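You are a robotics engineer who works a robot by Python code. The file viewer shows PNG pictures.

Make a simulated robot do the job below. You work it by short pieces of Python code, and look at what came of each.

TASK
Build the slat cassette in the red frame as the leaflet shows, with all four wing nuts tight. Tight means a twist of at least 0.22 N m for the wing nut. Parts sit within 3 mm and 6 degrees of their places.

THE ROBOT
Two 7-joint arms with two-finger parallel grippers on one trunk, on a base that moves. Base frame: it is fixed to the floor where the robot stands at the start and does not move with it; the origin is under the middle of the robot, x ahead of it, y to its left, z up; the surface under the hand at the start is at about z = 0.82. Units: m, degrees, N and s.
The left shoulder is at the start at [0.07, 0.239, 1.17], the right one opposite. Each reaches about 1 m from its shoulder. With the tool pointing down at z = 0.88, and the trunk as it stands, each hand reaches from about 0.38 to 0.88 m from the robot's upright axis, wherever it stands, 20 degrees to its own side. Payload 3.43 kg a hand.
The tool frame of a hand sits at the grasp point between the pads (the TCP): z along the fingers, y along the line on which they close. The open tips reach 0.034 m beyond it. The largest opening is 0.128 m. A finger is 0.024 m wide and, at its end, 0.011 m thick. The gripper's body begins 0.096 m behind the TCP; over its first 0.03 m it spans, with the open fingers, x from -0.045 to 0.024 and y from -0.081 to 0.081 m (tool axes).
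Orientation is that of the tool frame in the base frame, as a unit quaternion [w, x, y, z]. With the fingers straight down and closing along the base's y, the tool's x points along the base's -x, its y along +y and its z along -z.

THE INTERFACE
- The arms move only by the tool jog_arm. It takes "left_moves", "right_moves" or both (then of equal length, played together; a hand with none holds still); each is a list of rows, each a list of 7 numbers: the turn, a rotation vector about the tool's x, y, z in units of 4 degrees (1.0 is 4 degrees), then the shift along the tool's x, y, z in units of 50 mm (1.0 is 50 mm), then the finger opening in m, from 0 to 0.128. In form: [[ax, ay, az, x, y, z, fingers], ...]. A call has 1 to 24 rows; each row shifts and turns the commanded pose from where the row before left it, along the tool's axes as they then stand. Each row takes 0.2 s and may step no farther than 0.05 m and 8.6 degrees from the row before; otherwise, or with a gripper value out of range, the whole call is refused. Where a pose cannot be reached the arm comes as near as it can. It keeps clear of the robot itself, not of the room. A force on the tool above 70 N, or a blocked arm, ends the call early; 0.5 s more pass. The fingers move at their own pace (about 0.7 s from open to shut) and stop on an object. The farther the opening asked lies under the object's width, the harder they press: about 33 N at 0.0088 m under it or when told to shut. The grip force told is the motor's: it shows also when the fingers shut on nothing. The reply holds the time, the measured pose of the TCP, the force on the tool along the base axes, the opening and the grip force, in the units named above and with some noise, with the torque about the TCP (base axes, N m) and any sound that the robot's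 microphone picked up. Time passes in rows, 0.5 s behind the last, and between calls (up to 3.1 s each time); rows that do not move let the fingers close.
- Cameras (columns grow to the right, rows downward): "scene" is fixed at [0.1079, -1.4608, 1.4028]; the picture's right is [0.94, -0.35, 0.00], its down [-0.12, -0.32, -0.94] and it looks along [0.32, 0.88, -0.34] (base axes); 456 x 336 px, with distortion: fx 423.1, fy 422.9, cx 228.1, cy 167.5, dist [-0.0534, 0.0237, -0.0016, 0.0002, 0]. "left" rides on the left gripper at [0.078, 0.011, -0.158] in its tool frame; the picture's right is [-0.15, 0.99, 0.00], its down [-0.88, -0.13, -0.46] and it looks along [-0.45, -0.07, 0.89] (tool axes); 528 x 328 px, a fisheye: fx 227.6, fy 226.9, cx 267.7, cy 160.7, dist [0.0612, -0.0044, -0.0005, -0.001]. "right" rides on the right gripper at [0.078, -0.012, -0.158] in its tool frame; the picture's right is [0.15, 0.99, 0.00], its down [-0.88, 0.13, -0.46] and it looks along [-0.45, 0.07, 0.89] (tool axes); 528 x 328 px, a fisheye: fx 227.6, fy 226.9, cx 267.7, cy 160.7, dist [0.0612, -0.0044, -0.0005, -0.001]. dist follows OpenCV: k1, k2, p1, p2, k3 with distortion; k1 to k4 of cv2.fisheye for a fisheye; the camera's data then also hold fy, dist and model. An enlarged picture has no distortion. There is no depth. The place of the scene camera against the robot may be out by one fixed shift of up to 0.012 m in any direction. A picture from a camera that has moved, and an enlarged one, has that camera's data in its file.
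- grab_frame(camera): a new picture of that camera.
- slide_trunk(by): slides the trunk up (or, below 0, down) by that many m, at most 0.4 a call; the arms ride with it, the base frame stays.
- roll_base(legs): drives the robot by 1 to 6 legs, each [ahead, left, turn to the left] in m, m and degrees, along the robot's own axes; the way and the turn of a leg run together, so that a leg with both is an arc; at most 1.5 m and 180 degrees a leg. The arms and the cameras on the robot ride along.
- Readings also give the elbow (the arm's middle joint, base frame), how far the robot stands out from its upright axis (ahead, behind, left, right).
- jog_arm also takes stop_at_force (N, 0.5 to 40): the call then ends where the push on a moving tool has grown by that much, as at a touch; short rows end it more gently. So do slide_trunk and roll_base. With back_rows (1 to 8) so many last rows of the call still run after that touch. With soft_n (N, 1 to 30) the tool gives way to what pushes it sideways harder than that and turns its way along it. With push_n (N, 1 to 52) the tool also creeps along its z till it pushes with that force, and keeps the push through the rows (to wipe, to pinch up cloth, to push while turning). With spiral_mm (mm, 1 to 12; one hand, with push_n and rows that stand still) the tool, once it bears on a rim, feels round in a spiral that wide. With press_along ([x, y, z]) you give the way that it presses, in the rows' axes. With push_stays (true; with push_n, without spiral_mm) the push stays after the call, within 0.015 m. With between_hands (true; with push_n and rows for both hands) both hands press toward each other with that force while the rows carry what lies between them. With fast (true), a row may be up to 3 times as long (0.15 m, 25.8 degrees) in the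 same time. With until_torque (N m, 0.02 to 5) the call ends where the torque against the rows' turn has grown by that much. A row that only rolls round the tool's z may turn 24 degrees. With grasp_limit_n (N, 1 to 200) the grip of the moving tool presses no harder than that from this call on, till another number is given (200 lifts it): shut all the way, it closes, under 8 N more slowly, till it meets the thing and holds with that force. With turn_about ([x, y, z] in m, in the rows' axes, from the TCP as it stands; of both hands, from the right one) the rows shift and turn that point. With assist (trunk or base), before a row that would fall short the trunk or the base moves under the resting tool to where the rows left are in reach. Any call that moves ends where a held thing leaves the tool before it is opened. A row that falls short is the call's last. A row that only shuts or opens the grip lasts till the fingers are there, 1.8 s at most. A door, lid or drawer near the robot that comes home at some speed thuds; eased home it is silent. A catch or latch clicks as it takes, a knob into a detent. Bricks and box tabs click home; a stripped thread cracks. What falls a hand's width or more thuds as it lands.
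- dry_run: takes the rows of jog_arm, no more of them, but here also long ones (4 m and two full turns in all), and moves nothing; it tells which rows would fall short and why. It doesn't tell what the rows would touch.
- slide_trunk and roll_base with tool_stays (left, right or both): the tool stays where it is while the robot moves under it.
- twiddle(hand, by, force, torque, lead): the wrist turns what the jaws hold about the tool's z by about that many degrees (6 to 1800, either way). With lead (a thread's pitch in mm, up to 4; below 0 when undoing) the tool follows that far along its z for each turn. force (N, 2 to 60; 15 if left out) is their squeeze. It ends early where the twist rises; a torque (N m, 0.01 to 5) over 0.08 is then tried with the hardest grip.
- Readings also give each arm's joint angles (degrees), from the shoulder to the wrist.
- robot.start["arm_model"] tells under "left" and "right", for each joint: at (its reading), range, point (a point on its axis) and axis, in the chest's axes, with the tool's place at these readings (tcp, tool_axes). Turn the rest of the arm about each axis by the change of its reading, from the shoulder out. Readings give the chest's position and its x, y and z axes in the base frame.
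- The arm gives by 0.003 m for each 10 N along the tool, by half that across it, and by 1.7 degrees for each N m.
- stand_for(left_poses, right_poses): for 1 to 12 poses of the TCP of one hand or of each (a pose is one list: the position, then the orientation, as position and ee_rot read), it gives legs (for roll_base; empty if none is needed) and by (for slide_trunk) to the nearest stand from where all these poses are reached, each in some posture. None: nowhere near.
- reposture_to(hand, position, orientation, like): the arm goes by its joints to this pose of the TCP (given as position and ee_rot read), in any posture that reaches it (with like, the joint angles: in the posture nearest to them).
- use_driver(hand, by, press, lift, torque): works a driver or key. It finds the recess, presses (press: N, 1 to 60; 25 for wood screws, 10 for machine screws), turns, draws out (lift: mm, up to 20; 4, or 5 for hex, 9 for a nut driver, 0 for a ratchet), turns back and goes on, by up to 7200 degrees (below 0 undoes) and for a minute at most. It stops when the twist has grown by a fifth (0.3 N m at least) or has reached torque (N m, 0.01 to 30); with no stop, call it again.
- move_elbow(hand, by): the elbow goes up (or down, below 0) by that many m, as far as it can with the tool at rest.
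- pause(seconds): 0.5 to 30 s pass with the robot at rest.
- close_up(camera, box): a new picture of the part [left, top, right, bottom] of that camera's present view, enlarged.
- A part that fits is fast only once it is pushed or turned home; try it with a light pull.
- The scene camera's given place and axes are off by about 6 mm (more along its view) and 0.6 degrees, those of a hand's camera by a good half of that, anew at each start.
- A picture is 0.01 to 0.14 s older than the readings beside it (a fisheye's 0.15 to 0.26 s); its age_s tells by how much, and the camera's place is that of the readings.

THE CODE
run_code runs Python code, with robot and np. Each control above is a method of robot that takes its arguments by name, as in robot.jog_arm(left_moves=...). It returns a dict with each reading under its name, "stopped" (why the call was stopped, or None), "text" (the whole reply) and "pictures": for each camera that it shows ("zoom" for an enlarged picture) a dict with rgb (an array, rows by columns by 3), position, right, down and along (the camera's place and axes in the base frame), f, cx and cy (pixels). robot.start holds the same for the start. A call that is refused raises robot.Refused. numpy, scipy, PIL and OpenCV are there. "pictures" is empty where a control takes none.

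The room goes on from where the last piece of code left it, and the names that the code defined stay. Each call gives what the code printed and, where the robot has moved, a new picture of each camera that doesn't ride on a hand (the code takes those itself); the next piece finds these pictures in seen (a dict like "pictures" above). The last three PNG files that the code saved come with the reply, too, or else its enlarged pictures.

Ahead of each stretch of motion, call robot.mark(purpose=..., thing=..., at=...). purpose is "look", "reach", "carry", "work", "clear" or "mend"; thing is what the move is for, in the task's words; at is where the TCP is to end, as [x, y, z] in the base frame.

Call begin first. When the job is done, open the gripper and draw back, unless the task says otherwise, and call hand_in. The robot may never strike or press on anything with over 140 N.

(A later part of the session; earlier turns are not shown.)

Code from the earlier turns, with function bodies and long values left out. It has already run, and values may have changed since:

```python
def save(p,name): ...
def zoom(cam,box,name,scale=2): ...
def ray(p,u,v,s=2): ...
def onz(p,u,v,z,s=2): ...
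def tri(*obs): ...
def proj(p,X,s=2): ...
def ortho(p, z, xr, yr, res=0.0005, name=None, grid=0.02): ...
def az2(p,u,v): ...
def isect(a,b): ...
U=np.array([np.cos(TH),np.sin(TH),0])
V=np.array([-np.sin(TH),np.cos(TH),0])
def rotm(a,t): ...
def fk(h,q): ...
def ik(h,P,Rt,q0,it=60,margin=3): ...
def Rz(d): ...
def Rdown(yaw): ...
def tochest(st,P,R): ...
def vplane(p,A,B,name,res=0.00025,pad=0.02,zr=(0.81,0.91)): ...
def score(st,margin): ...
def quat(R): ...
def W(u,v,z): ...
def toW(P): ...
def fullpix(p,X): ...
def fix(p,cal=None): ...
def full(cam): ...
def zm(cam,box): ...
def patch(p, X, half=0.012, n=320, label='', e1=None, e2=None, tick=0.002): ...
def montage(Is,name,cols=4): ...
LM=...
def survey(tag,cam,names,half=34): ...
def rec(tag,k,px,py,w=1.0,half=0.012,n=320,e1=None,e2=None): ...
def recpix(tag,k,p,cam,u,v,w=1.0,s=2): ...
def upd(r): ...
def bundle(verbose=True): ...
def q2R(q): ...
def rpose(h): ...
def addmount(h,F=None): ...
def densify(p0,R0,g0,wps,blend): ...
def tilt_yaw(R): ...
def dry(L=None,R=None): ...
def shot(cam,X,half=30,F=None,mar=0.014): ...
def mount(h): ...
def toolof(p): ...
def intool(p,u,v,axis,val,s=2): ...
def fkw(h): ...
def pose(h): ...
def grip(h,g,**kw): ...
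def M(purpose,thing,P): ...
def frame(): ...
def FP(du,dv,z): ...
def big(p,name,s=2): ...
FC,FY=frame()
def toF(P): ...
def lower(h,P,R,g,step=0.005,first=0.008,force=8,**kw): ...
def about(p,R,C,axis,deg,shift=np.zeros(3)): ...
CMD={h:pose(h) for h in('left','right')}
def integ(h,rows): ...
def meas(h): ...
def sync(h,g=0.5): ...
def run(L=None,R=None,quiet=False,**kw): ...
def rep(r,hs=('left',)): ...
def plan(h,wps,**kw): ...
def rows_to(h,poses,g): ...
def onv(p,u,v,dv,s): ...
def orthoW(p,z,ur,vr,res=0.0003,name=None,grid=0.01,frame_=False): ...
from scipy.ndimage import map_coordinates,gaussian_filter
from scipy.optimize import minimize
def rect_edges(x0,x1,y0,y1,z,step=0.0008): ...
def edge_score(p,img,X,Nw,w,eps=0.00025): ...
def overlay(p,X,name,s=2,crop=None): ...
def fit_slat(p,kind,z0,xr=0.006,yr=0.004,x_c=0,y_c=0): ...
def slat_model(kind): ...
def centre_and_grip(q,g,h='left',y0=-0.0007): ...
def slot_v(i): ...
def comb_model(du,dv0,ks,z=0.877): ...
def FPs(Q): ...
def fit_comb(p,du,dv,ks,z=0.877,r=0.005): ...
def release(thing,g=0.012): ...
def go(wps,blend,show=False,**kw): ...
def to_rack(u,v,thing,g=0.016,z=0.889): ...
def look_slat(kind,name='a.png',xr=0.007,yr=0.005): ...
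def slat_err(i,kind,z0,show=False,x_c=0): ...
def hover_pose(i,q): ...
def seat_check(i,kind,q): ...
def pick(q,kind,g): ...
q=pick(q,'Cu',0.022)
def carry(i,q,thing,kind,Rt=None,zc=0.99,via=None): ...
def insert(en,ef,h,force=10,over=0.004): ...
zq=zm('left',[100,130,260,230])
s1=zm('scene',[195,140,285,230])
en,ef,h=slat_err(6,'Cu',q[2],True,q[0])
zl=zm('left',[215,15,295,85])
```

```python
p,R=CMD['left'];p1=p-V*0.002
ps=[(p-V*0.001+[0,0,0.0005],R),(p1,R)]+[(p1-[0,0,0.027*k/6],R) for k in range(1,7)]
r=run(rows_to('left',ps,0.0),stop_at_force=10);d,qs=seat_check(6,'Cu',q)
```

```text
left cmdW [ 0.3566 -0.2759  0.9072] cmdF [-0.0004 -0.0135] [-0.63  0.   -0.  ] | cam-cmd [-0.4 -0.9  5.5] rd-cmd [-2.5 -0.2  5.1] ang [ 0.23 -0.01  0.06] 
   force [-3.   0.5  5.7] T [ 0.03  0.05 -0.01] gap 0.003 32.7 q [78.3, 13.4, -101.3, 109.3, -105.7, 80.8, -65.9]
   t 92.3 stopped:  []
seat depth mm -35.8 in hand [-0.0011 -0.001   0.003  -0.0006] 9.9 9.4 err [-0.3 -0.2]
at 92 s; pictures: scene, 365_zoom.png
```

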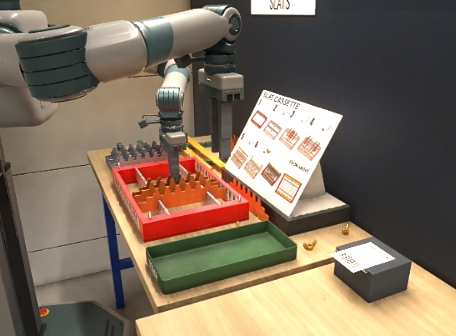

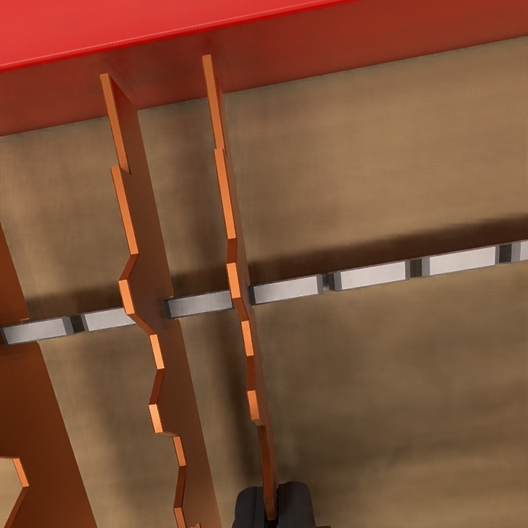

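```python
def release(thing,g=0.012):
    p,R=CMD['left'];M('clear',thing,p+[0,0,0.06]);grip('left',g,quiet=True)
def pick(q,kind,g):
    p,R=CMD['left'];dy=q[1]+0.001
    rows=(rows_to('left',[(p+R@np.array([0,dy*0.8,0]),R)],g) if abs(dy)>0.0018 else [])+[[0,0,0,0,0,0,0.0]]
    r=run(rows);q,sc=look_slat(kind,None,0.007,0.002);return q
def fit_slat(p,kind,z0,xr=0.006,yr=0.004,x_c=0,y_c=0,yaws=(0,),zs=(0,)):
    p=fix(p);P,R=toolof(p);Pm,Nm=slat_model(kind);img=gaussian_filter(p['rgb'].astype(float),(0.6,0.6,0));Nw=Nm[:,:3]@R.T
    def pts(q):
        Q=Pm+[q[0],q[1],q[2]];Q[:,1]+=q[3]*Pm[:,0];return P+Q@R.T
    f=lambda q,e=0.00025:edge_score(p,img,pts(q),Nw,Nm[:,3],e)
    best=max(((f((x,y-a*0.075,z0+z,a),0.0005),x,y-a*0.075,z0+z,a) for x in x_c+np.arange(-xr,xr+1e-6,0.0006) for y in y_c+np.arange(-yr,yr+1e-6,0.0005) for a in yaws for z in zs))
    q0=np.array(best[1:]);sc=np.array([0.0003,0.0003,0.0005,0.003])
    s=minimize(lambda k:-f(q0+k*sc)+0.004*k[2]**2+0.005*k[3]**2,np.zeros(4),method='Nelder-Mead',options=dict(initial_simplex=np.r_[np.zeros((1,4)),np.eye(4)],xatol=0.05,fatol=1e-3))
    q=q0+s.x*sc;return q,-s.fun,pts(q)
release('copper slat 3')
p,R=CMD['left'];P=W(0.5355,-0.416,0.913);Rg=Rdown(90.5);M('reach','copper slat 4',W(0.536,-0.416,0.888))
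go([(p+[0,0,0.07],R,0.012),(P+[0,0,0.062],Rg,0.022),(P,Rg,0.022)],[(0.022,0.05),(0.05,0.025)],show=True)
zl=zm('left',[185,0,345,150]);q,sc,X=fit_slat(zl,'Cu',0.024,0.007,0.006,yaws=(-0.015,0,0.015),zs=(-0.003,0,0.003));print(q,sc);overlay(fix(zl),X,'a.png')
```

```text
[[ 0.357 -0.276  0.923 -0.627  0.    -0.   ]
 [ 0.358 -0.277  0.963  0.102  0.    -0.   ]
 [ 0.373 -0.289  0.974  7.585  0.    -0.   ]
 [ 0.387 -0.3    0.977 15.069  0.    -0.   ]
 [ 0.402 -0.312  0.977 22.552  0.    -0.   ]
 [ 0.417 -0.323  0.976 30.035  0.    -0.   ]
 [ 0.431 -0.335  0.976 37.518  0.    -0.   ]
 [ 0.446 -0.346  0.976 45.001  0.    -0.   ]
 [ 0.461 -0.358  0.976 52.484  0.    -0.   ]
 [ 0.476 -0.369  0.976 59.967  0.    -0.   ]
 [ 0.49  -0.381  0.976 67.45   0.    -0.   ]
 [ 0.505 -0.392  0.975 74.933  0.    -0.   ]
 [ 0.52  -0.404  0.972 82.417  0.    -0.   ]
 [ 0.534 -0.415  0.958 89.891  0.    -0.   ]
 [ 0.536 -0.416  0.925 90.5    0.    -0.   ]
 [ 0.536 -0.416  0.913 90.5    0.    -0.   ]]
left cmdW [ 0.5355 -0.416   0.913 ] cmdF [ 0.1788 -0.1532] [90.5  0.  -0. ] | cam-cmd [-0.5 -1.   2.9] rd-cmd [ 0.3 -2.   2.9] ang [-0.02  0.38  0.3 ] 
   force [-0.7 -0.1 -0.1] T [ 0.    0.01 -0.01] gap 0.0221 0.1 q [77.4, -6.3, -92.7, 52.3, -99.7, 81.3, -13.8]
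   t 97.6 stopped:  []
[-0.0035 -0.0025  0.0302 -0.002 ] 8.945548730554277
at 98 s; pictures: scene, a.png
```

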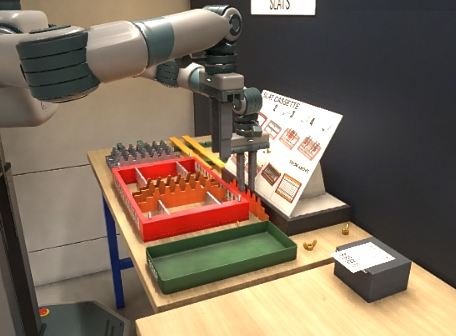

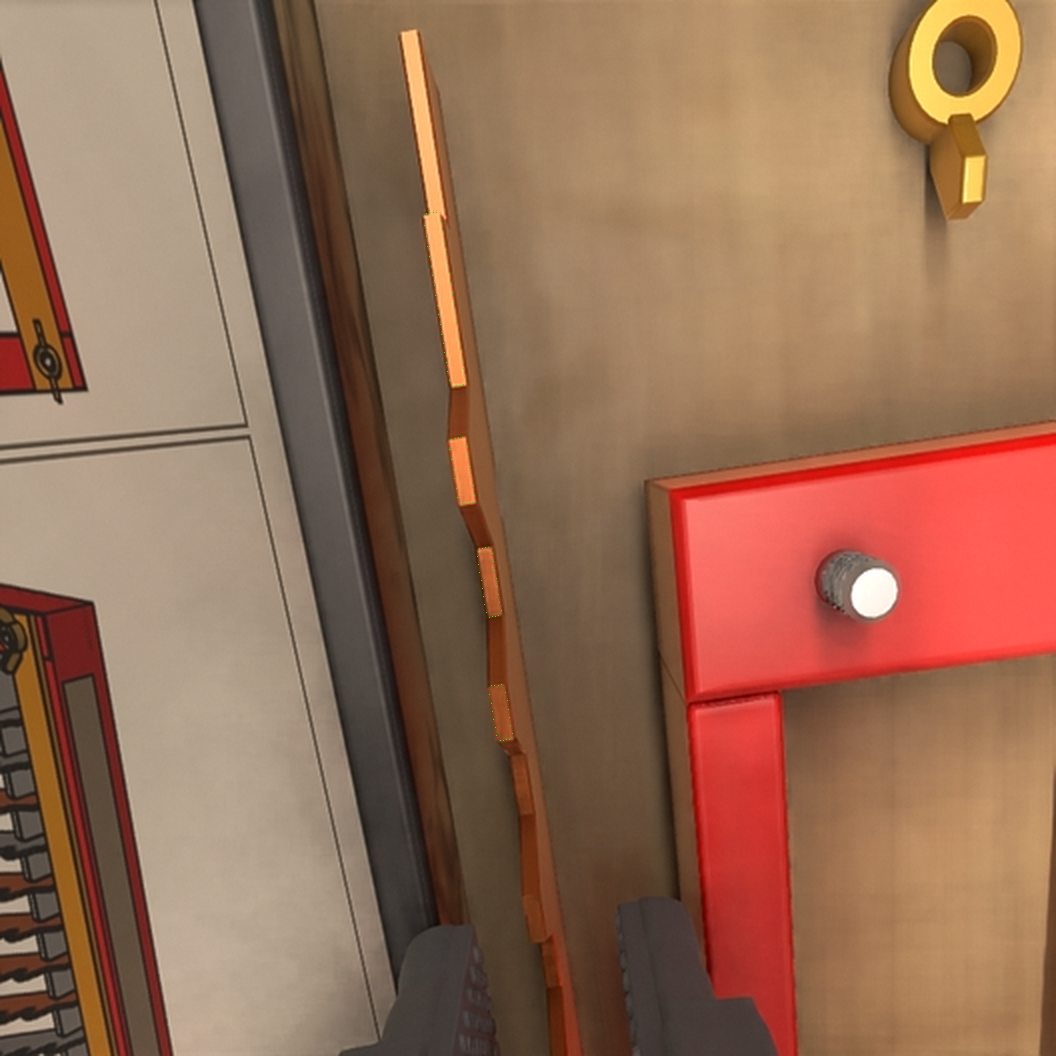

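```python
for uv,z in [((274,0),0.046),((438,915),0.046),((318,0),0.095),((468,915),0.095)]:print(intool(zl,*uv,2,z))
recpix('L5','sFR',zl,'left',874,592,1.0)
print(toW(onz(fix(zl),874,592,0.9)),toW(LM['sFR']))
print('nut',toW(onz(fix(zl),965,55,0.833)))
```

```text
[ 0.1344 -0.0182  0.046 ]
[ 0.0104 -0.0199  0.046 ]
[ 0.1469 -0.0179  0.095 ]
[-0.0066 -0.0205  0.095 ]
[ 0.4863 -0.4734  0.9   ] [ 0.4873 -0.4722  0.9   ]
nut [ 0.4566 -0.54    0.833 ]
at 98 s; pictures: none, as the robot has not moved
```

```python
p,R=CMD['left'];d=R@np.array([-0.003,0,0])
ps=[(p+d*0.3-[0,0,0.001],R),(p+d*0.7-[0,0,0.003],R)]+[(p+d-[0,0,0.003+0.025*k/5],R) for k in range(1,6)]
r=run(rows_to('left',ps,0.009),stop_at_force=4)
zl=zm('left',[195,0,335,150]);q,sc,X=fit_slat(zl,'Cu',0.002,0.005,0.004,zs=(-0.002,0,0.002));print(q,sc);overlay(fix(zl),X,'a.png',1)
if not r['stopped'] and abs(q[1]+0.001)<0.0025:
    q=pick(q*[1,0,1,1]+[0,-0.001,0,0],'Cu',0.009)
```

```text
left cmdW [ 0.5355 -0.413   0.885 ] cmdF [ 0.1788 -0.1502] [90.5  0.  -0. ] | cam-cmd [ 1.2 -1.5  0.3] rd-cmd [1.7 0.1 0.8] ang [-0.07  0.22  0.22] 
   force [ 0.9 -0.3  0.6] T [-0.01  0.    0.  ] gap 0.0084 0.0 q [75.2, -6.6, -93.7, 50.3, -100.7, 79.2, -15.0]
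   t 99.9 stopped:  []
[ 0.0007 -0.0018 -0.0001 -0.0027] 9.287749743383102
left cmdW [ 0.5355 -0.413   0.885 ] cmdF [ 0.1788 -0.1502] [90.5  0.  -0. ] | cam-cmd [2.1 0.4 1.5] rd-cmd [2.2 1.7 1.1] ang [-0.03  0.04  0.15] 
   force [-0.8 -0.7  0. ] T [0.12 0.   0.  ] gap 0.0025 33.1 q [75.2, -6.3, -93.6, 50.6, -100.5, 79.2, -15.1]
   t 100.5 stopped:  []
in hand [ 0.0008 -0.0009  0.     -0.0027] 9.6
at 101 s; pictures: scene, a.png
```

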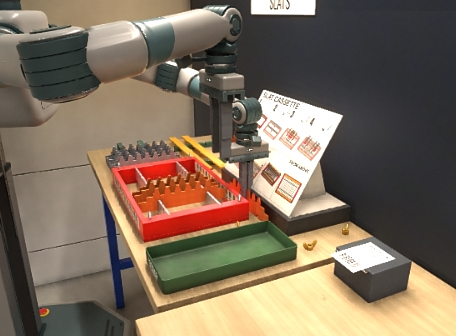

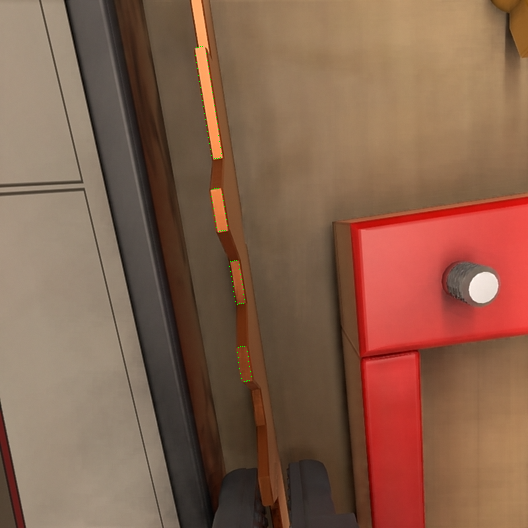

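```python
def hover_pose(i,q): return FP(q[0]-0.0001,slot_v(i)+0.0007,0.877+0.004+0.069+q[2]+0.001)
RT=Rdown(-0.45)
p,R=CMD['left'];i=5;Pd=hover_pose(i,q);M('carry','copper slat 4',FP(0,slot_v(i),0.909))
P1=p.copy();P1[2]=0.997;P2=Pd.copy();P2[2]=0.997
go([(P1,R,0),(P2,RT,0),(Pd,RT,0)],[(0.035,0.03),(0.02,0.015)],show=True)
en,ef,h=slat_err(i,'Cu',q[2],True,q[0])
```

```text
[[ 0.535 -0.413  0.902 90.5    0.    -0.   ]
 [ 0.535 -0.413  0.944 90.5    0.    -0.   ]
 [ 0.531 -0.409  0.987 88.072  0.    -0.   ]
 [ 0.515 -0.394  0.997 80.22   0.    -0.   ]
 [ 0.5   -0.38   0.997 72.367  0.    -0.   ]
 [ 0.485 -0.366  0.997 64.515  0.    -0.   ]
 [ 0.469 -0.351  0.997 56.662  0.    -0.   ]
 [ 0.454 -0.337  0.997 48.81   0.    -0.   ]
 [ 0.439 -0.323  0.997 40.957  0.    -0.   ]
 [ 0.423 -0.309  0.997 33.105  0.    -0.   ]
 [ 0.408 -0.294  0.997 25.252  0.    -0.   ]
 [ 0.393 -0.28   0.997 17.4   -0.    -0.   ]
 [ 0.377 -0.266  0.997  9.547 -0.    -0.   ]
 [ 0.362 -0.252  0.994  1.695 -0.    -0.   ]
 [ 0.358 -0.248  0.963 -0.45  -0.    -0.   ]
 [ 0.358 -0.248  0.951 -0.45  -0.    -0.   ]]
left cmdW [ 0.3578 -0.2477  0.951 ] cmdF [0.0007 0.0147] [-0.45 -0.   -0.  ] | cam-cmd [ 0.3 -0.9  1.8] rd-cmd [-0.3 -0.1  1.7] ang [0.23 0.11 0.26] 
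   force [ 0.9  0.2 -3.2] T [-0.02  0.   -0.01] gap 0.0028 33.0 q [80.8, 17.6, -98.0, 115.5, -102.9, 84.4, -64.8]
   t 105.0 stopped:  []
slat [ 0.0008 -0.001   0.0002 -0.0009] 10.3 near [-0.0012 -0.0027 -0.0007 -0.0021] 8.3 far [-0.0017 -0.0033 -0.0008 -0.0022] 5.8 
 err near [-0.13 -1.87] far [-0.61 -2.44] above comb 7.3 tilt [-0.22  0.11  0.26]
at 105 s; pictures: scene, a.png
```

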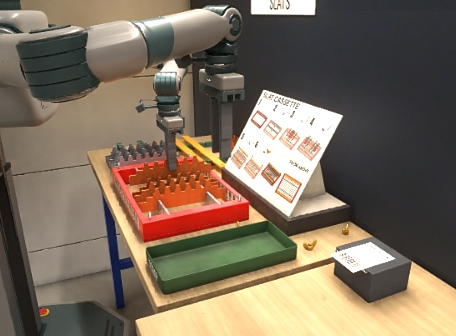

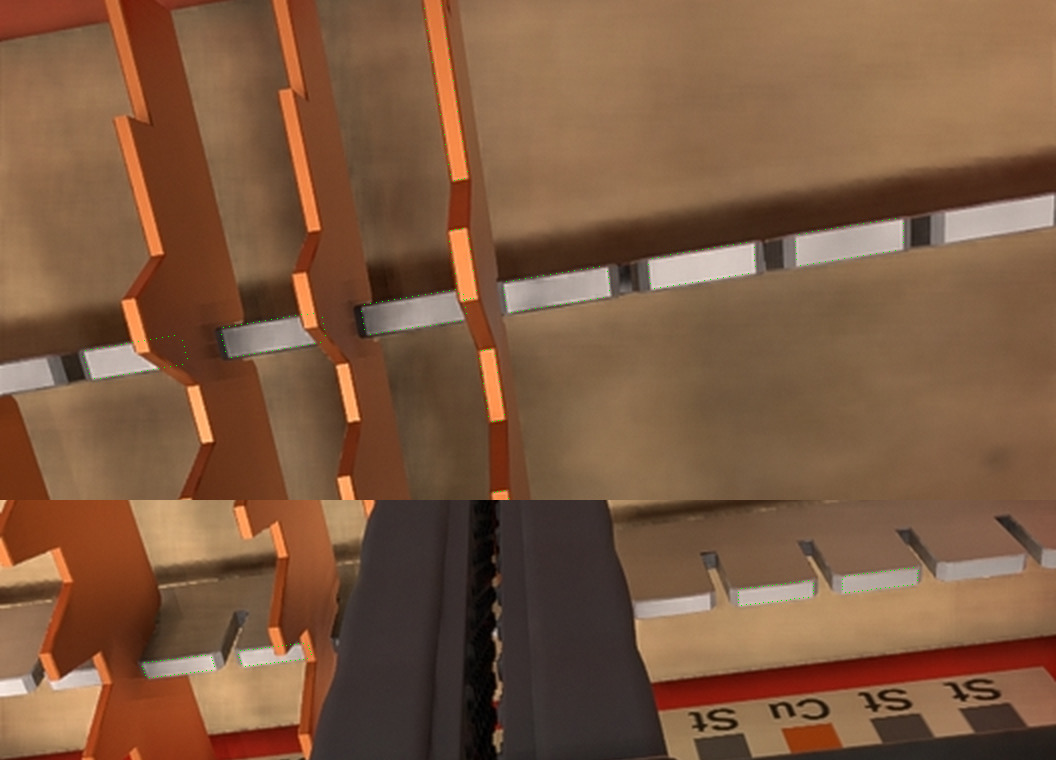

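```python
def insert(du,dv,h,dy=0,force=10,over=0.004):
    p,R=CMD['left'];p1=p+du*U+dv*V;R=Rz(dy)@R
    tot=h+0.036+over;a=max(h+0.001,0.002)
    ps=[(p1-[0,0,a*0.5],R),(p1-[0,0,a],R)]
    n=int(np.ceil((tot-a)/0.0048));ps+=[(p1-[0,0,a+(tot-a)*k/n],R) for k in range(1,n+1)]
    return run(rows_to('left',ps,0.0),stop_at_force=force)
r=insert(0,-0.001,h);d,qs=seat_check(5,'Cu',q)
zw=zm('left',[330,130,470,230]);big(zw,'a.png')
```

```text
left cmdW [ 0.3578 -0.2487  0.9103] cmdF [0.0007 0.0137] [-0.45 -0.   -0.  ] | cam-cmd [-1.2 -2.1 -0.2] rd-cmd [0.3 0.6 0.2] ang [0.25 0.11 0.18] 
   force [-1.9 -0.4 -2.4] T [-0.01 -0.01 -0.05] gap 0.0028 32.9 q [77.2, 17.2, -100.6, 113.0, -107.3, 82.1, -65.8]
   t 108.3 stopped: stopped in row 11 (left hand): the force on the tool changed by as much as was asked; the  []
seat depth mm -35.9 in hand [ 0.0008 -0.001   0.0002 -0.0006] 10.2 8.2 err [-0.5  0.3]
at 108 s; pictures: scene, a.png
```

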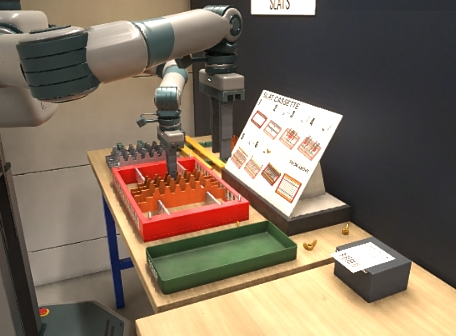

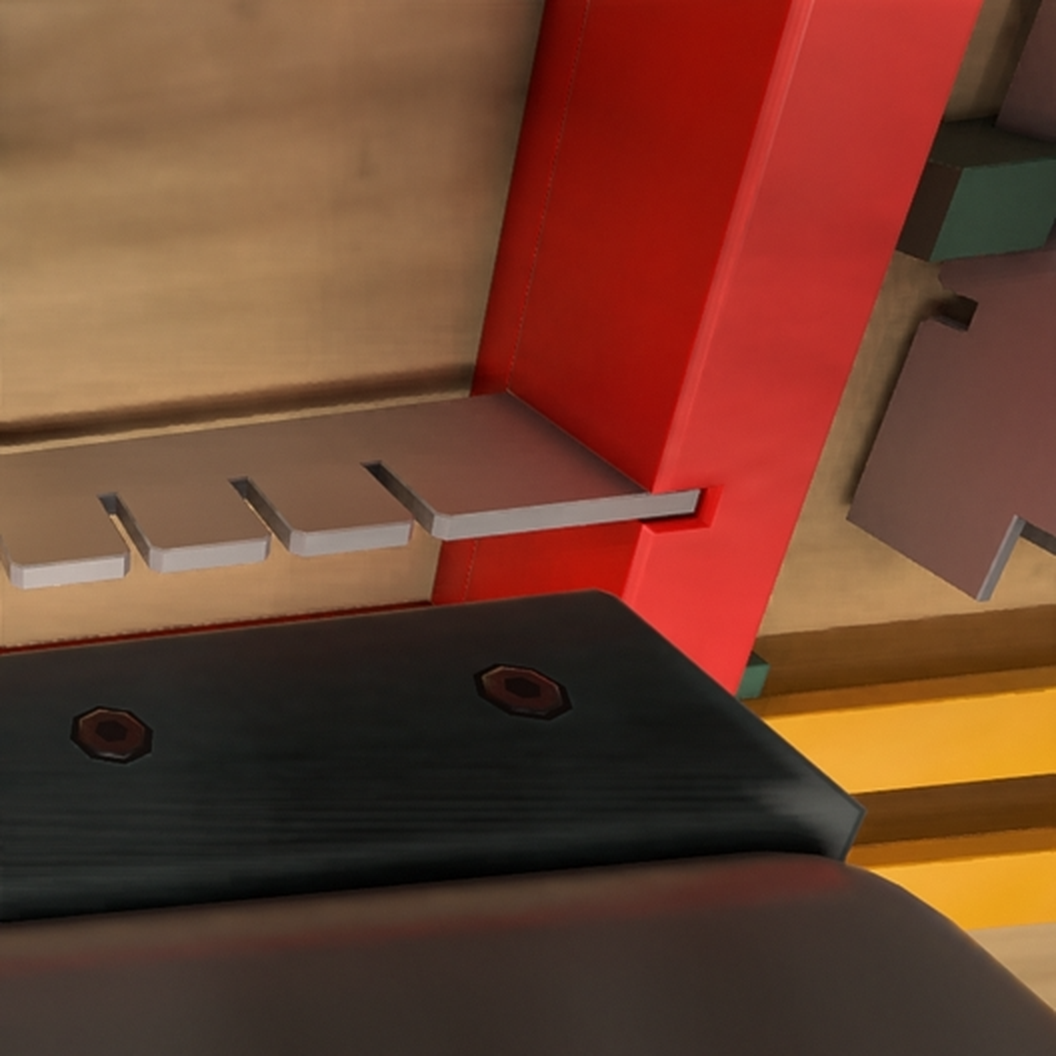

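```python
def fit_slat_w(p,kind,C,ax,r=(0.006,0.005,0.004),yaws=(0,)):
    # upright slat; C: guess of the middle of its tooth-top line; ax: its direction toward the camera side
    p=fix(p);Pm,Nm=slat_model(kind);img=gaussian_filter(p['rgb'].astype(float),(0.6,0.6,0))
    ez=np.array([0,0,-1.]);ex=ax/np.linalg.norm(ax);R=np.c_[ex,np.cross(ez,ex),ez];Nw=Nm[:,:3]@R.T
    P0,Rt=toolof(p);A=np.c_[ex,Rt[:,1],Rt[:,2]]   # search along the slat, and along the tool's y and z
    def pts(q):
        Q=Pm.copy();Q[:,1]+=q[3]*(Pm[:,0]-0.075);return C+A@q[:3]+Q@R.T
    f=lambda q,e=0.00025:edge_score(p,img,pts(np.array(q)),Nw,Nm[:,3],e)
    best=max(((f((x,y,z,a),0.0005),x,y,z,a) for x in np.arange(-r[0],r[0]+1e-6,0.0006) for y in np.arange(-r[1],r[1]+1e-6,0.0005) for z in np.arange(-r[2],r[2]+1e-6,0.002) for a in yaws))
    q0=np.array(best[1:]);sc=np.array([0.0003,0.0003,0.0007,0.003])
    s=minimize(lambda k:-f(q0+k*sc),np.zeros(4),method='Nelder-Mead',options=dict(initial_simplex=np.r_[np.zeros((1,4)),np.eye(4)],xatol=0.03,fatol=1e-4))
    q=q0+s.x*sc;C2=C+A@q[:3]-R[:,1]*q[3]*0.075;ax2=ex+R[:,1]*q[3]
    return C2,ax2,-s.fun,pts(q)
def tl(p,X): P,R=toolof(p);return R.T@(X-P)
release('copper slat 4')
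RA=rotm(V,np.radians(-20))@Rdown(89.3)
TA=W(0.7348,0.2015,0.886);Ph=TA-RA@np.array([0,-0.0036,0.048])
p,R=CMD['left'];M('reach','copper slat 5',TA-U*0.022)
go([(p+[0,0,0.068],R,0.012),(Ph-RA[:,2]*0.05,RA,0.014),(Ph,RA,0.014)],[(0.025,0.05),(0.04,0.025)],show=True)
zl=zm('left',[150,0,330,170])
CA,axA,sc,XA=fit_slat_w(zl,'Cu',W(0.7348,0.1955,0.886),-V-0.013*U);print('A',toW(CA),toW(axA),sc,tl(zl,CA))
CB,axB,sc,XB=fit_slat_w(zl,'Cu',W(0.7517,0.137,0.886),V,yaws=(0,));print('B(mirrored)',toW(CB),sc)
overlay(fix(zl),XA,'a.png');F=full('left');save(F,'l.png')
```

```text
[[ 0.358 -0.249  0.926 -0.45  -0.    -0.   ]
 [ 0.36  -0.246  0.965  0.168  0.11  -0.108]
 [ 0.384 -0.214  0.978  6.447  1.289 -1.138]
 [ 0.41  -0.179  0.978 13.255  2.68  -2.097]
 [ 0.436 -0.145  0.978 20.09   4.174 -2.884]
 [ 0.462 -0.111  0.978 26.948  5.75  -3.488]
 [ 0.488 -0.076  0.978 33.825  7.387 -3.898]
 [ 0.514 -0.042  0.978 40.714  9.062 -4.108]
 [ 0.54  -0.008  0.978 47.608 10.752 -4.117]
 [ 0.566  0.027  0.977 54.499 12.434 -3.922]
 [ 0.592  0.061  0.977 61.38  14.084 -3.527]
 [ 0.618  0.095  0.977 68.244 15.677 -2.939]
 [ 0.644  0.13   0.977 75.085 17.191 -2.166]
 [ 0.669  0.164  0.977 81.901 18.601 -1.22 ]
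 [ 0.696  0.196  0.969 88.192 19.794 -0.2  ]
 [ 0.711  0.202  0.941 89.342 20.    -0.   ]
 [ 0.715  0.202  0.93  89.342 20.    -0.   ]]
left cmdW [0.715  0.2015 0.9299] cmdF [0.3568 0.4648] [89.34 20.    0.  ] | cam-cmd [-0.1  1.4  1.1] rd-cmd [1.  0.7 0.6] ang [0.02 0.07 0.01] 
   force [-0.3 -0.4 -0.2] T [-0.03 -0.02  0.  ] gap 0.014 0.1 q [73.7, 62.5, -89.2, 84.0, -110.5, 60.2, -46.9]
   t 112.8 stopped:  []
A [0.7362 0.1964 0.8844] [-0.0047 -1.      0.    ] 6.16907815582832 [ 0.0065 -0.0041  0.051 ]
B(mirrored) [0.7555 0.1369 0.8842] 3.118449141747926
at 113 s; pictures: scene, a.png, l.png
```

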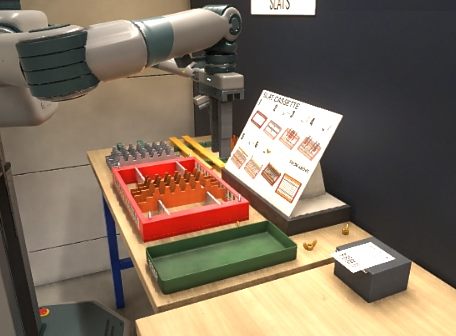

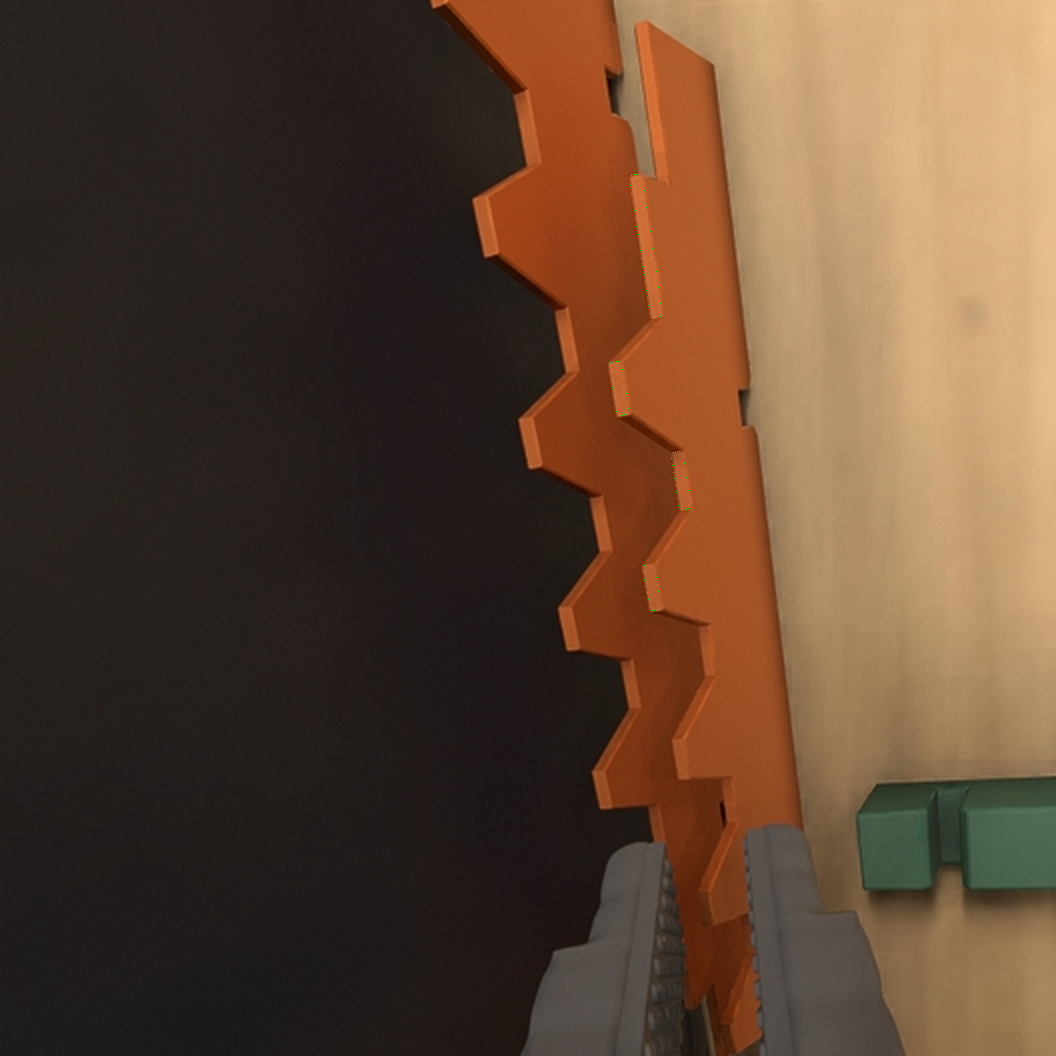

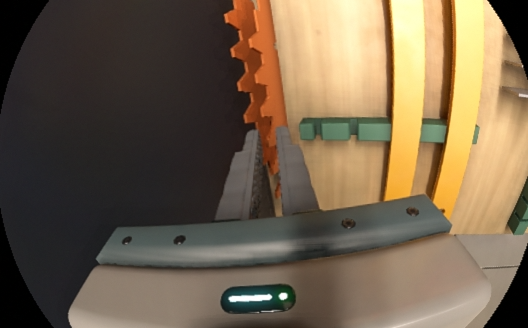

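```python
for uv in [(487,227),(530,443),(569,629),(602,789),(620,389),(653,588),(682,758),(707,905)]:
    X=onz(fix(zl),*uv,0.8844);print(uv,toW(X),tl(zl,X))
for uv in [(716,66),(748,388),(800,824)]:
    o,d=ray(fix(zl),*uv);t=((CA-o)@U-0.0015+0.0047*((CA-o)@V-0)*0)/(d@U);X=o+t*d;print('base',toW(X),toW(onz(fix(zl),*uv,0.8184)))
for uv in [(862,812),(866,888)]:print('rail',toW(onz(fix(zl),*uv,0.844)))
```

```text
(487, 227) [0.7546 0.0883 0.8844] [ 0.1144 -0.0227  0.0574]
(530, 443) [0.755  0.1207 0.8844] [ 0.082  -0.0226  0.0575]
(569, 629) [0.7549 0.1533 0.8844] [ 0.0494 -0.0221  0.0575]
(602, 789) [0.7549 0.1855 0.8844] [ 0.0172 -0.0218  0.0575]
(620, 389) [0.7357 0.1152 0.8844] [ 0.0877 -0.0046  0.0509]
(653, 588) [0.7358 0.1477 0.8844] [ 0.0552 -0.0043  0.0509]
(682, 758) [0.7358 0.1799 0.8844] [ 0.023  -0.0039  0.0509]
(707, 905) [0.7358 0.2119 0.8844] [-0.009  -0.0035  0.0509]
base [0.7347 0.0591 0.8125] [0.7328 0.0606 0.8184]
base [0.7347 0.1164 0.8171] [0.7343 0.1165 0.8184]
base [0.7347 0.2184 0.818 ] [0.7346 0.2183 0.8184]
rail [0.711  0.2066 0.844 ]
rail [0.7117 0.2257 0.844 ]
at 113 s; pictures: none, as the robot has not moved
```

```python
p,R=CMD['left']
r=run(rows_to('left',[(p+R[:,2]*0.0215*t,R) for t in(0.15,0.4,0.65,0.85,0.96,1)],0.014))
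zl=zm('left',[170,0,330,170])
CA,axA,sc,XA=fit_slat_w(zl,'Cu',CA,-V-0.005*U,r=(0.003,0.003,0.002));print('A',toW(CA),toW(axA),sc,tl(zl,CA))
overlay(fix(zl),XA,'a.png')
```

```text
left cmdW [0.7224 0.2015 0.9097] cmdF [0.3642 0.4648] [89.34 20.    0.  ] | cam-cmd [-1.6  1.2  0.8] rd-cmd [-0.9  1.2  1.1] ang [0.05 0.02 0.03] 
   force [ 1.1 -1.  -0.6] T [ 0.03 -0.   -0.01] gap 0.014 0.1 q [72.1, 61.0, -89.3, 81.2, -110.7, 58.2, -47.7]
   t 115.2 stopped:  []
A [0.7352 0.1958 0.8859] [-0.0058 -1.     -0.    ] 6.4953133474424325 [ 0.0069 -0.0052  0.028 ]
at 115 s; pictures: scene, a.png
```

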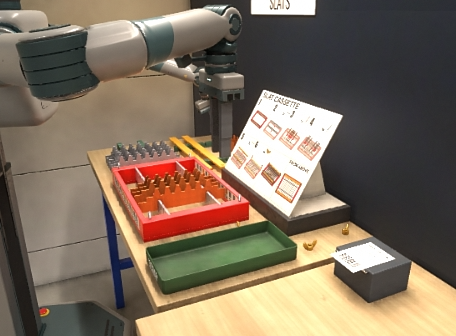

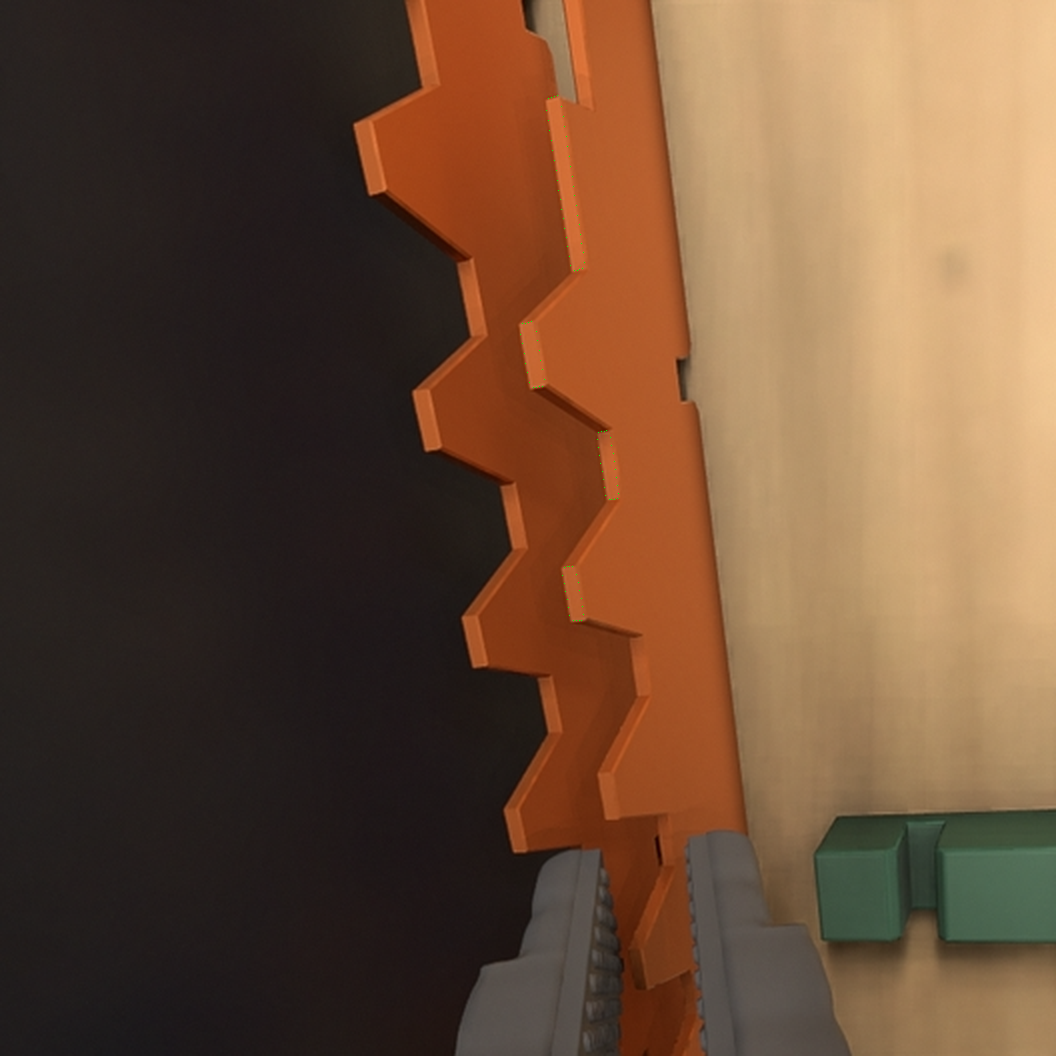

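```python
def lean_in(Ct,depth=0.004):
    p,R=CMD['left'];dy=Ct[1]+0.066*np.sin(np.radians(20))+0.001;dz=Ct[2]+0.066*np.cos(np.radians(20))-0.066-depth
    ts=[(0.1,0.04),(0.27,0.13),(0.48,0.3),(0.7,0.52),(0.89,0.75),(1,0.92),(1,1)]
    return run(rows_to('left',[(p+R[:,1]*dy*a+R[:,2]*dz*b,R) for a,b in ts],0.014),stop_at_force=5)
r=lean_in(tl(zl,CA))
zl=zm('left',[170,0,330,170]);big(zl,'a.png')
```

```text
left cmdW [0.712  0.2018 0.8846] cmdF [0.3538 0.465 ] [89.34 20.    0.  ] | cam-cmd [0.  1.3 2. ] rd-cmd [0.2 1.4 1.2] ang [ 0.02 -0.03  0.01] 
   force [-0.7  0.1  0.1] T [-0.01 -0.01  0.  ] gap 0.0141 0.6 q [70.7, 60.9, -91.6, 81.4, -111.9, 55.0, -45.7]
   t 117.1 stopped:  []
at 117 s; pictures: scene, a.png
```

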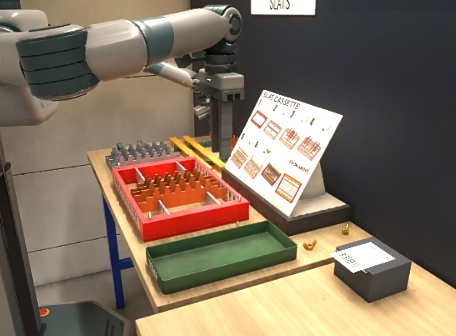

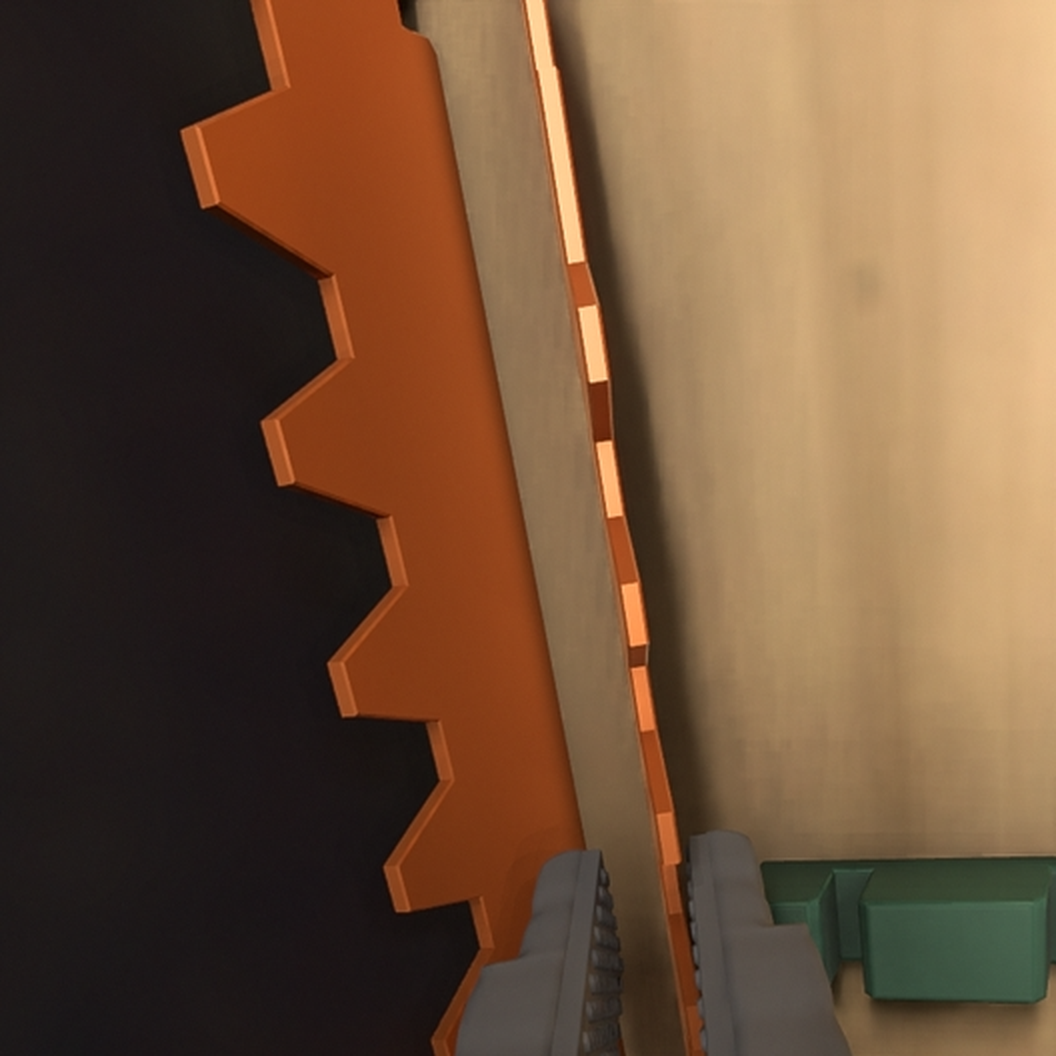

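```python
r=grip('left',0.0)
zl=zm('left',[195,0,335,130]);q,sc,X=fit_slat(zl,'Cu',0.005,0.004,0.002,x_c=0.007,y_c=-0.001,zs=(-0.003,0,0.003));print(q,sc);overlay(fix(zl),X,'b.png',1)
def hover_pose(i,q): return FP(q[0]-0.0003,slot_v(i)+0.0003,0.877+0.004+0.069+q[2]+0.001)
def carry_back(i,q,thing):
    p,R=CMD['left'];Pd=hover_pose(i,q);M('carry',thing,FP(0,slot_v(i),0.909))
    P1=p-R[:,2]*0.115;P2=Pd.copy();P2[2]=0.997
    go([(P1,R,0),(P2,RT,0),(Pd,RT,0)],[(0.05,0.04),(0.035,0.018)],show=False,e0=2.5)
    return slat_err(i,'Cu',q[2],True,q[0])
if sc>8 and abs(q[1]+0.001)<0.0006: en,ef,h=carry_back(4,q,'copper slat 5')
```

```text
left cmdW [0.712  0.2018 0.8846] cmdF [0.3538 0.465 ] [89.34 20.    0.  ] | cam-cmd [-0.1  1.3  1.7] rd-cmd [0.  1.3 0.8] ang [ 0.13 -0.08  0.  ] 
   force [0.6 1.  0.1] T [-0.01  0.    0.09] gap 0.0029 33.1 q [70.6, 60.9, -91.6, 81.4, -111.9, 55.1, -45.6]
   t 117.6 stopped:  []
[ 0.0062 -0.0012  0.0033 -0.0018] 12.249959228965764
left cmdW [ 0.3631 -0.2201  0.9543] cmdF [0.0059 0.0423] [-0.45 -0.   -0.  ] | cam-cmd [-0.   0.2  0.5] rd-cmd [-0.8  2.2  0.1] ang [ 0.3  -0.01 -0.04] 
   force [-0.3  0.  -3.4] T [-0.02 -0.03 -0.01] gap 0.0029 33.0 q [79.9, 21.8, -97.1, 118.6, -103.7, 85.1, -66.0]
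   t 122.3 stopped:  []
slat [ 0.0062 -0.001   0.0033 -0.0008] 10.3 near [-0.0015 -0.0003  0.      0.0004] 8.0 far [-0.0019 -0.0007  0.0003  0.0004] 5.6 
 err near [0.26 0.3 ] far [-0.13 -0.26] above comb 5.4 tilt [-0.15 -0.01 -0.04]
at 122 s; pictures: scene, b.png, a.png
```

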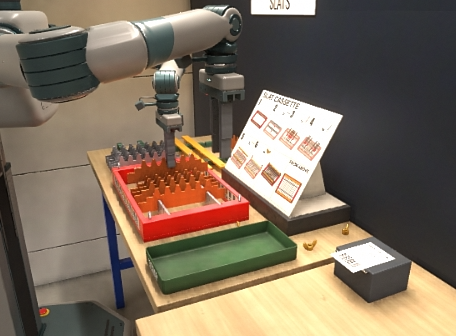

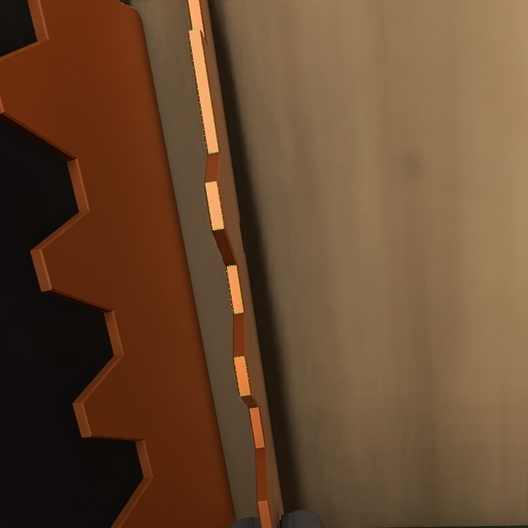

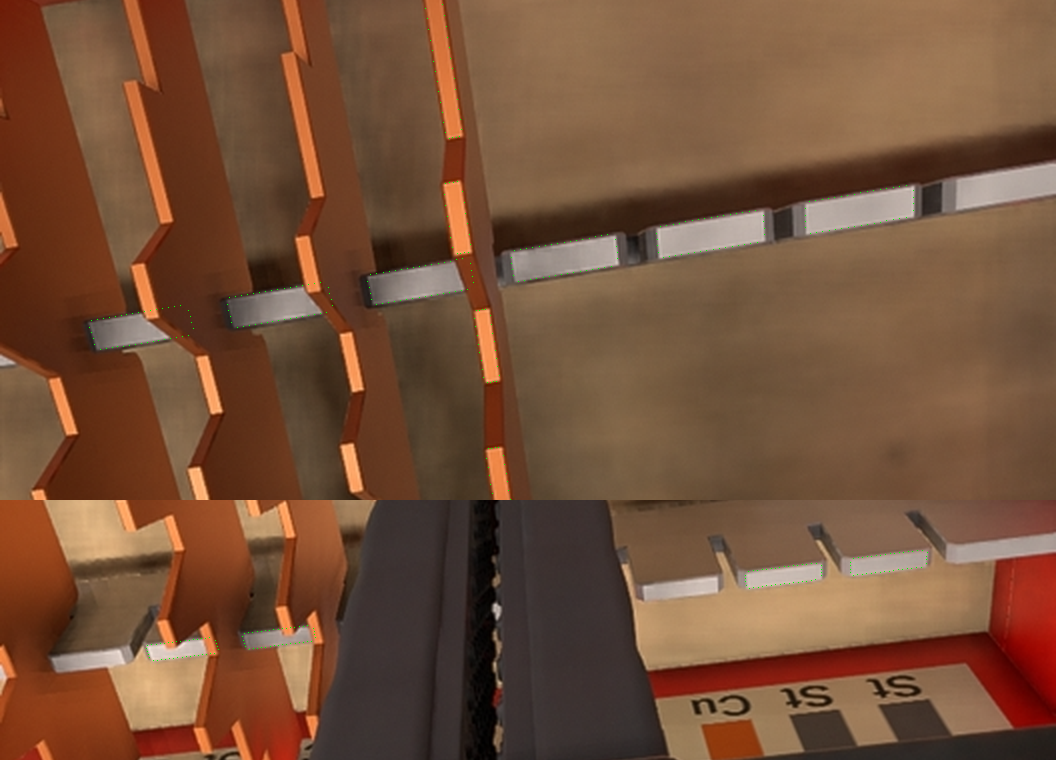

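```python
r=insert(0,0,h);d,qs=seat_check(4,'Cu',q)
if d<-0.034:
    release('copper slat 5')
    RB=rotm(V,np.radians(-20))@Rdown(89.8)
    TB=W(0.7542,0.141,0.885);Ph=TB-RB@np.array([0,-0.0040,0.046])
    p,R=CMD['left'];M('reach','copper slat 6',TB-U*0.022)
    go([(p+[0,0,0.068],R,0.012),(Ph-RB[:,2]*0.05,RB,0.014),(Ph,RB,0.014)],[(0.025,0.05),(0.04,0.025)])
    zl=zm('left',[150,0,330,170])
    CB,axB,sc,XB=fit_slat_w(zl,'Cu',W(0.7545,0.137,0.885),-V);print('B',toW(CB),toW(axB),sc,tl(zl,CB))
    overlay(fix(zl),XB,'a.png')
```

```text
left cmdW [ 0.3631 -0.2201  0.9119] cmdF [0.0059 0.0423] [-0.45 -0.   -0.  ] | cam-cmd [ 1.9 -1.7  0.7] rd-cmd [-0.1  0.1 -0.7] ang [0.12 0.1  0.02] 
   force [-1.4 -0.7 -2.2] T [-0.04 -0.01 -0.02] gap 0.0029 32.9 q [77.0, 21.4, -100.1, 116.4, -107.9, 82.4, -66.8]
   t 125.3 stopped: stopped in row 11 (left hand): the force on the tool changed by as much as was asked; the  []
seat depth mm -36.3 in hand [ 0.0063 -0.001   0.0034 -0.0005] 10.6 8.4 err [-0.3 -0.1]
left cmdW [0.7347 0.141  0.9269] cmdF [0.3767 0.4043] [89.81 20.    0.  ] | cam-cmd [-1.2 -0.2  1.9] rd-cmd [ 0.2 -0.   1.4] ang [0.11 0.14 0.01] 
   force [ 0.4 -0.4 -0.1] T [0.01 0.04 0.02] gap 0.0136 0.0 q [73.5, 55.4, -88.5, 81.2, -113.0, 62.3, -41.9]
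   t 130.3 stopped:  []
B [0.7547 0.1367 0.8855] [-0.0054 -1.     -0.    ] 6.785899332891624 [ 0.0042 -0.005   0.048 ]
at 130 s; pictures: scene, a.png
```

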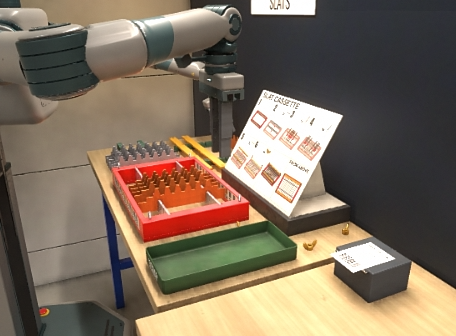

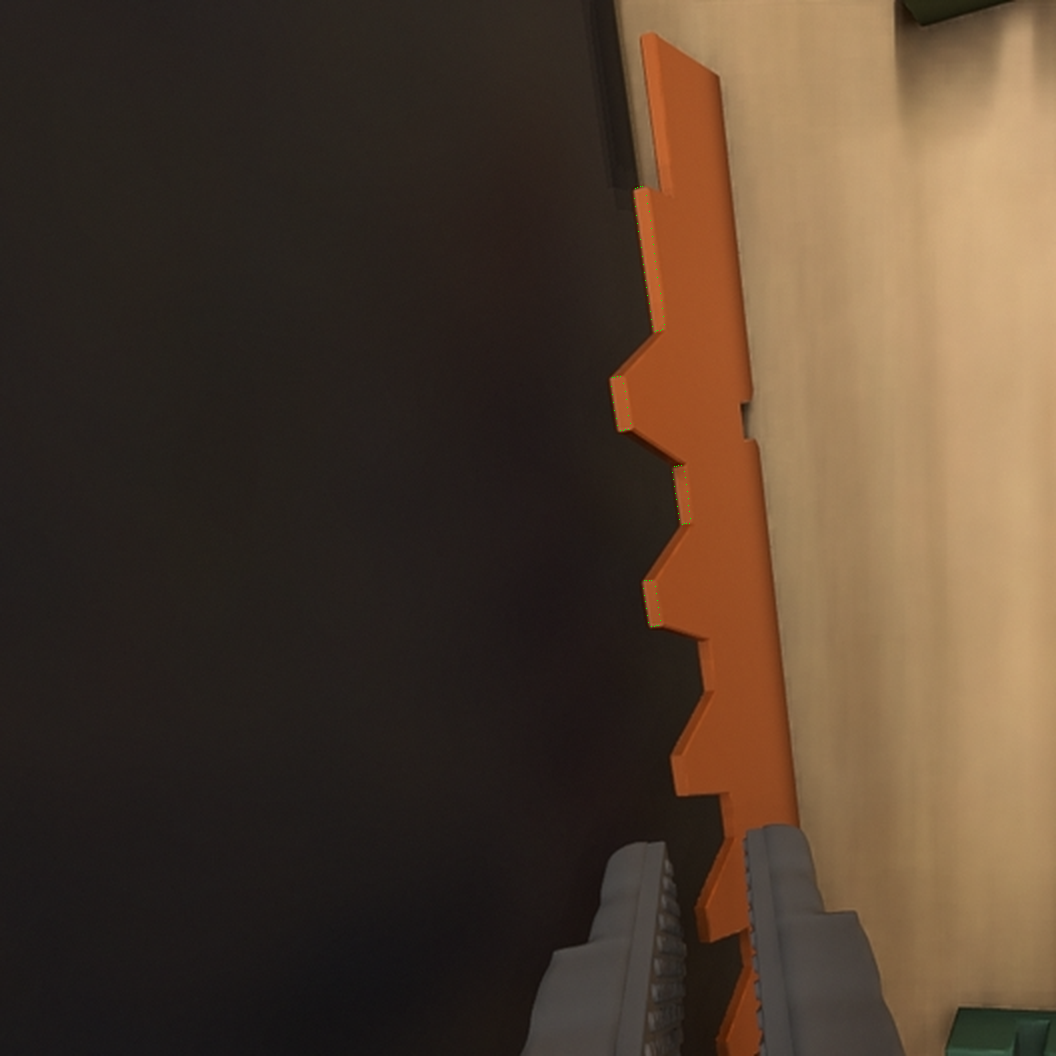

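```python
p,R=CMD['left']
r=run(rows_to('left',[(p+R[:,2]*0.0205*t-R[:,1]*0.0015*min(1,t*2.5),R) for t in(0.15,0.38,0.6,0.82,0.95,1)],0.014),stop_at_force=4)
zl=zm('left',[170,0,330,170])
CB,axB,sc,XB=fit_slat_w(zl,'Cu',CB,-V-0.005*U,r=(0.003,0.003,0.002));Ct=tl(zl,CB);print('B',toW(CB),toW(axB),sc,Ct)
overlay(fix(zl),XB,'a.png',1)
if not r['stopped'] and sc>5.5 and -0.0066<Ct[1]<0.001 and Ct[2]<0.030:
    r=lean_in(Ct,0.002)
    zl=zm('left',[170,0,330,170]);save(zl,'b.png')
```

```text
left cmdW [0.7431 0.141  0.9081] cmdF [0.3851 0.4043] [89.81 20.    0.  ] | cam-cmd [-1.9  1.5  2.6] rd-cmd [-2.2  0.8  2.2] ang [0.27 0.22 0.09] 
   force [1.1 0.1 0.8] T [-0.01  0.01 -0.01] gap 0.0136 0.1 q [72.2, 53.9, -88.5, 77.7, -112.8, 60.4, -43.4]
   t 131.9 stopped:  []
B [0.754  0.1389 0.8838] [-0.0018 -1.      0.    ] 7.348233580390773 [ 0.0037 -0.0027  0.0296]
left cmdW [0.7316 0.1411 0.8787] cmdF [0.3736 0.4044] [89.81 20.    0.  ] | cam-cmd [-0.4  0.3  2.9] rd-cmd [-0.6  0.6  1.7] ang [0.19 0.15 0.12] 
   force [ 0.1 -1.1  0.1] T [-0.01  0.    0.  ] gap 0.0137 0.6 q [69.5, 53.9, -89.0, 78.2, -114.8, 57.9, -41.4]
   t 133.9 stopped:  []
at 134 s; pictures: scene, a.png, b.png
```

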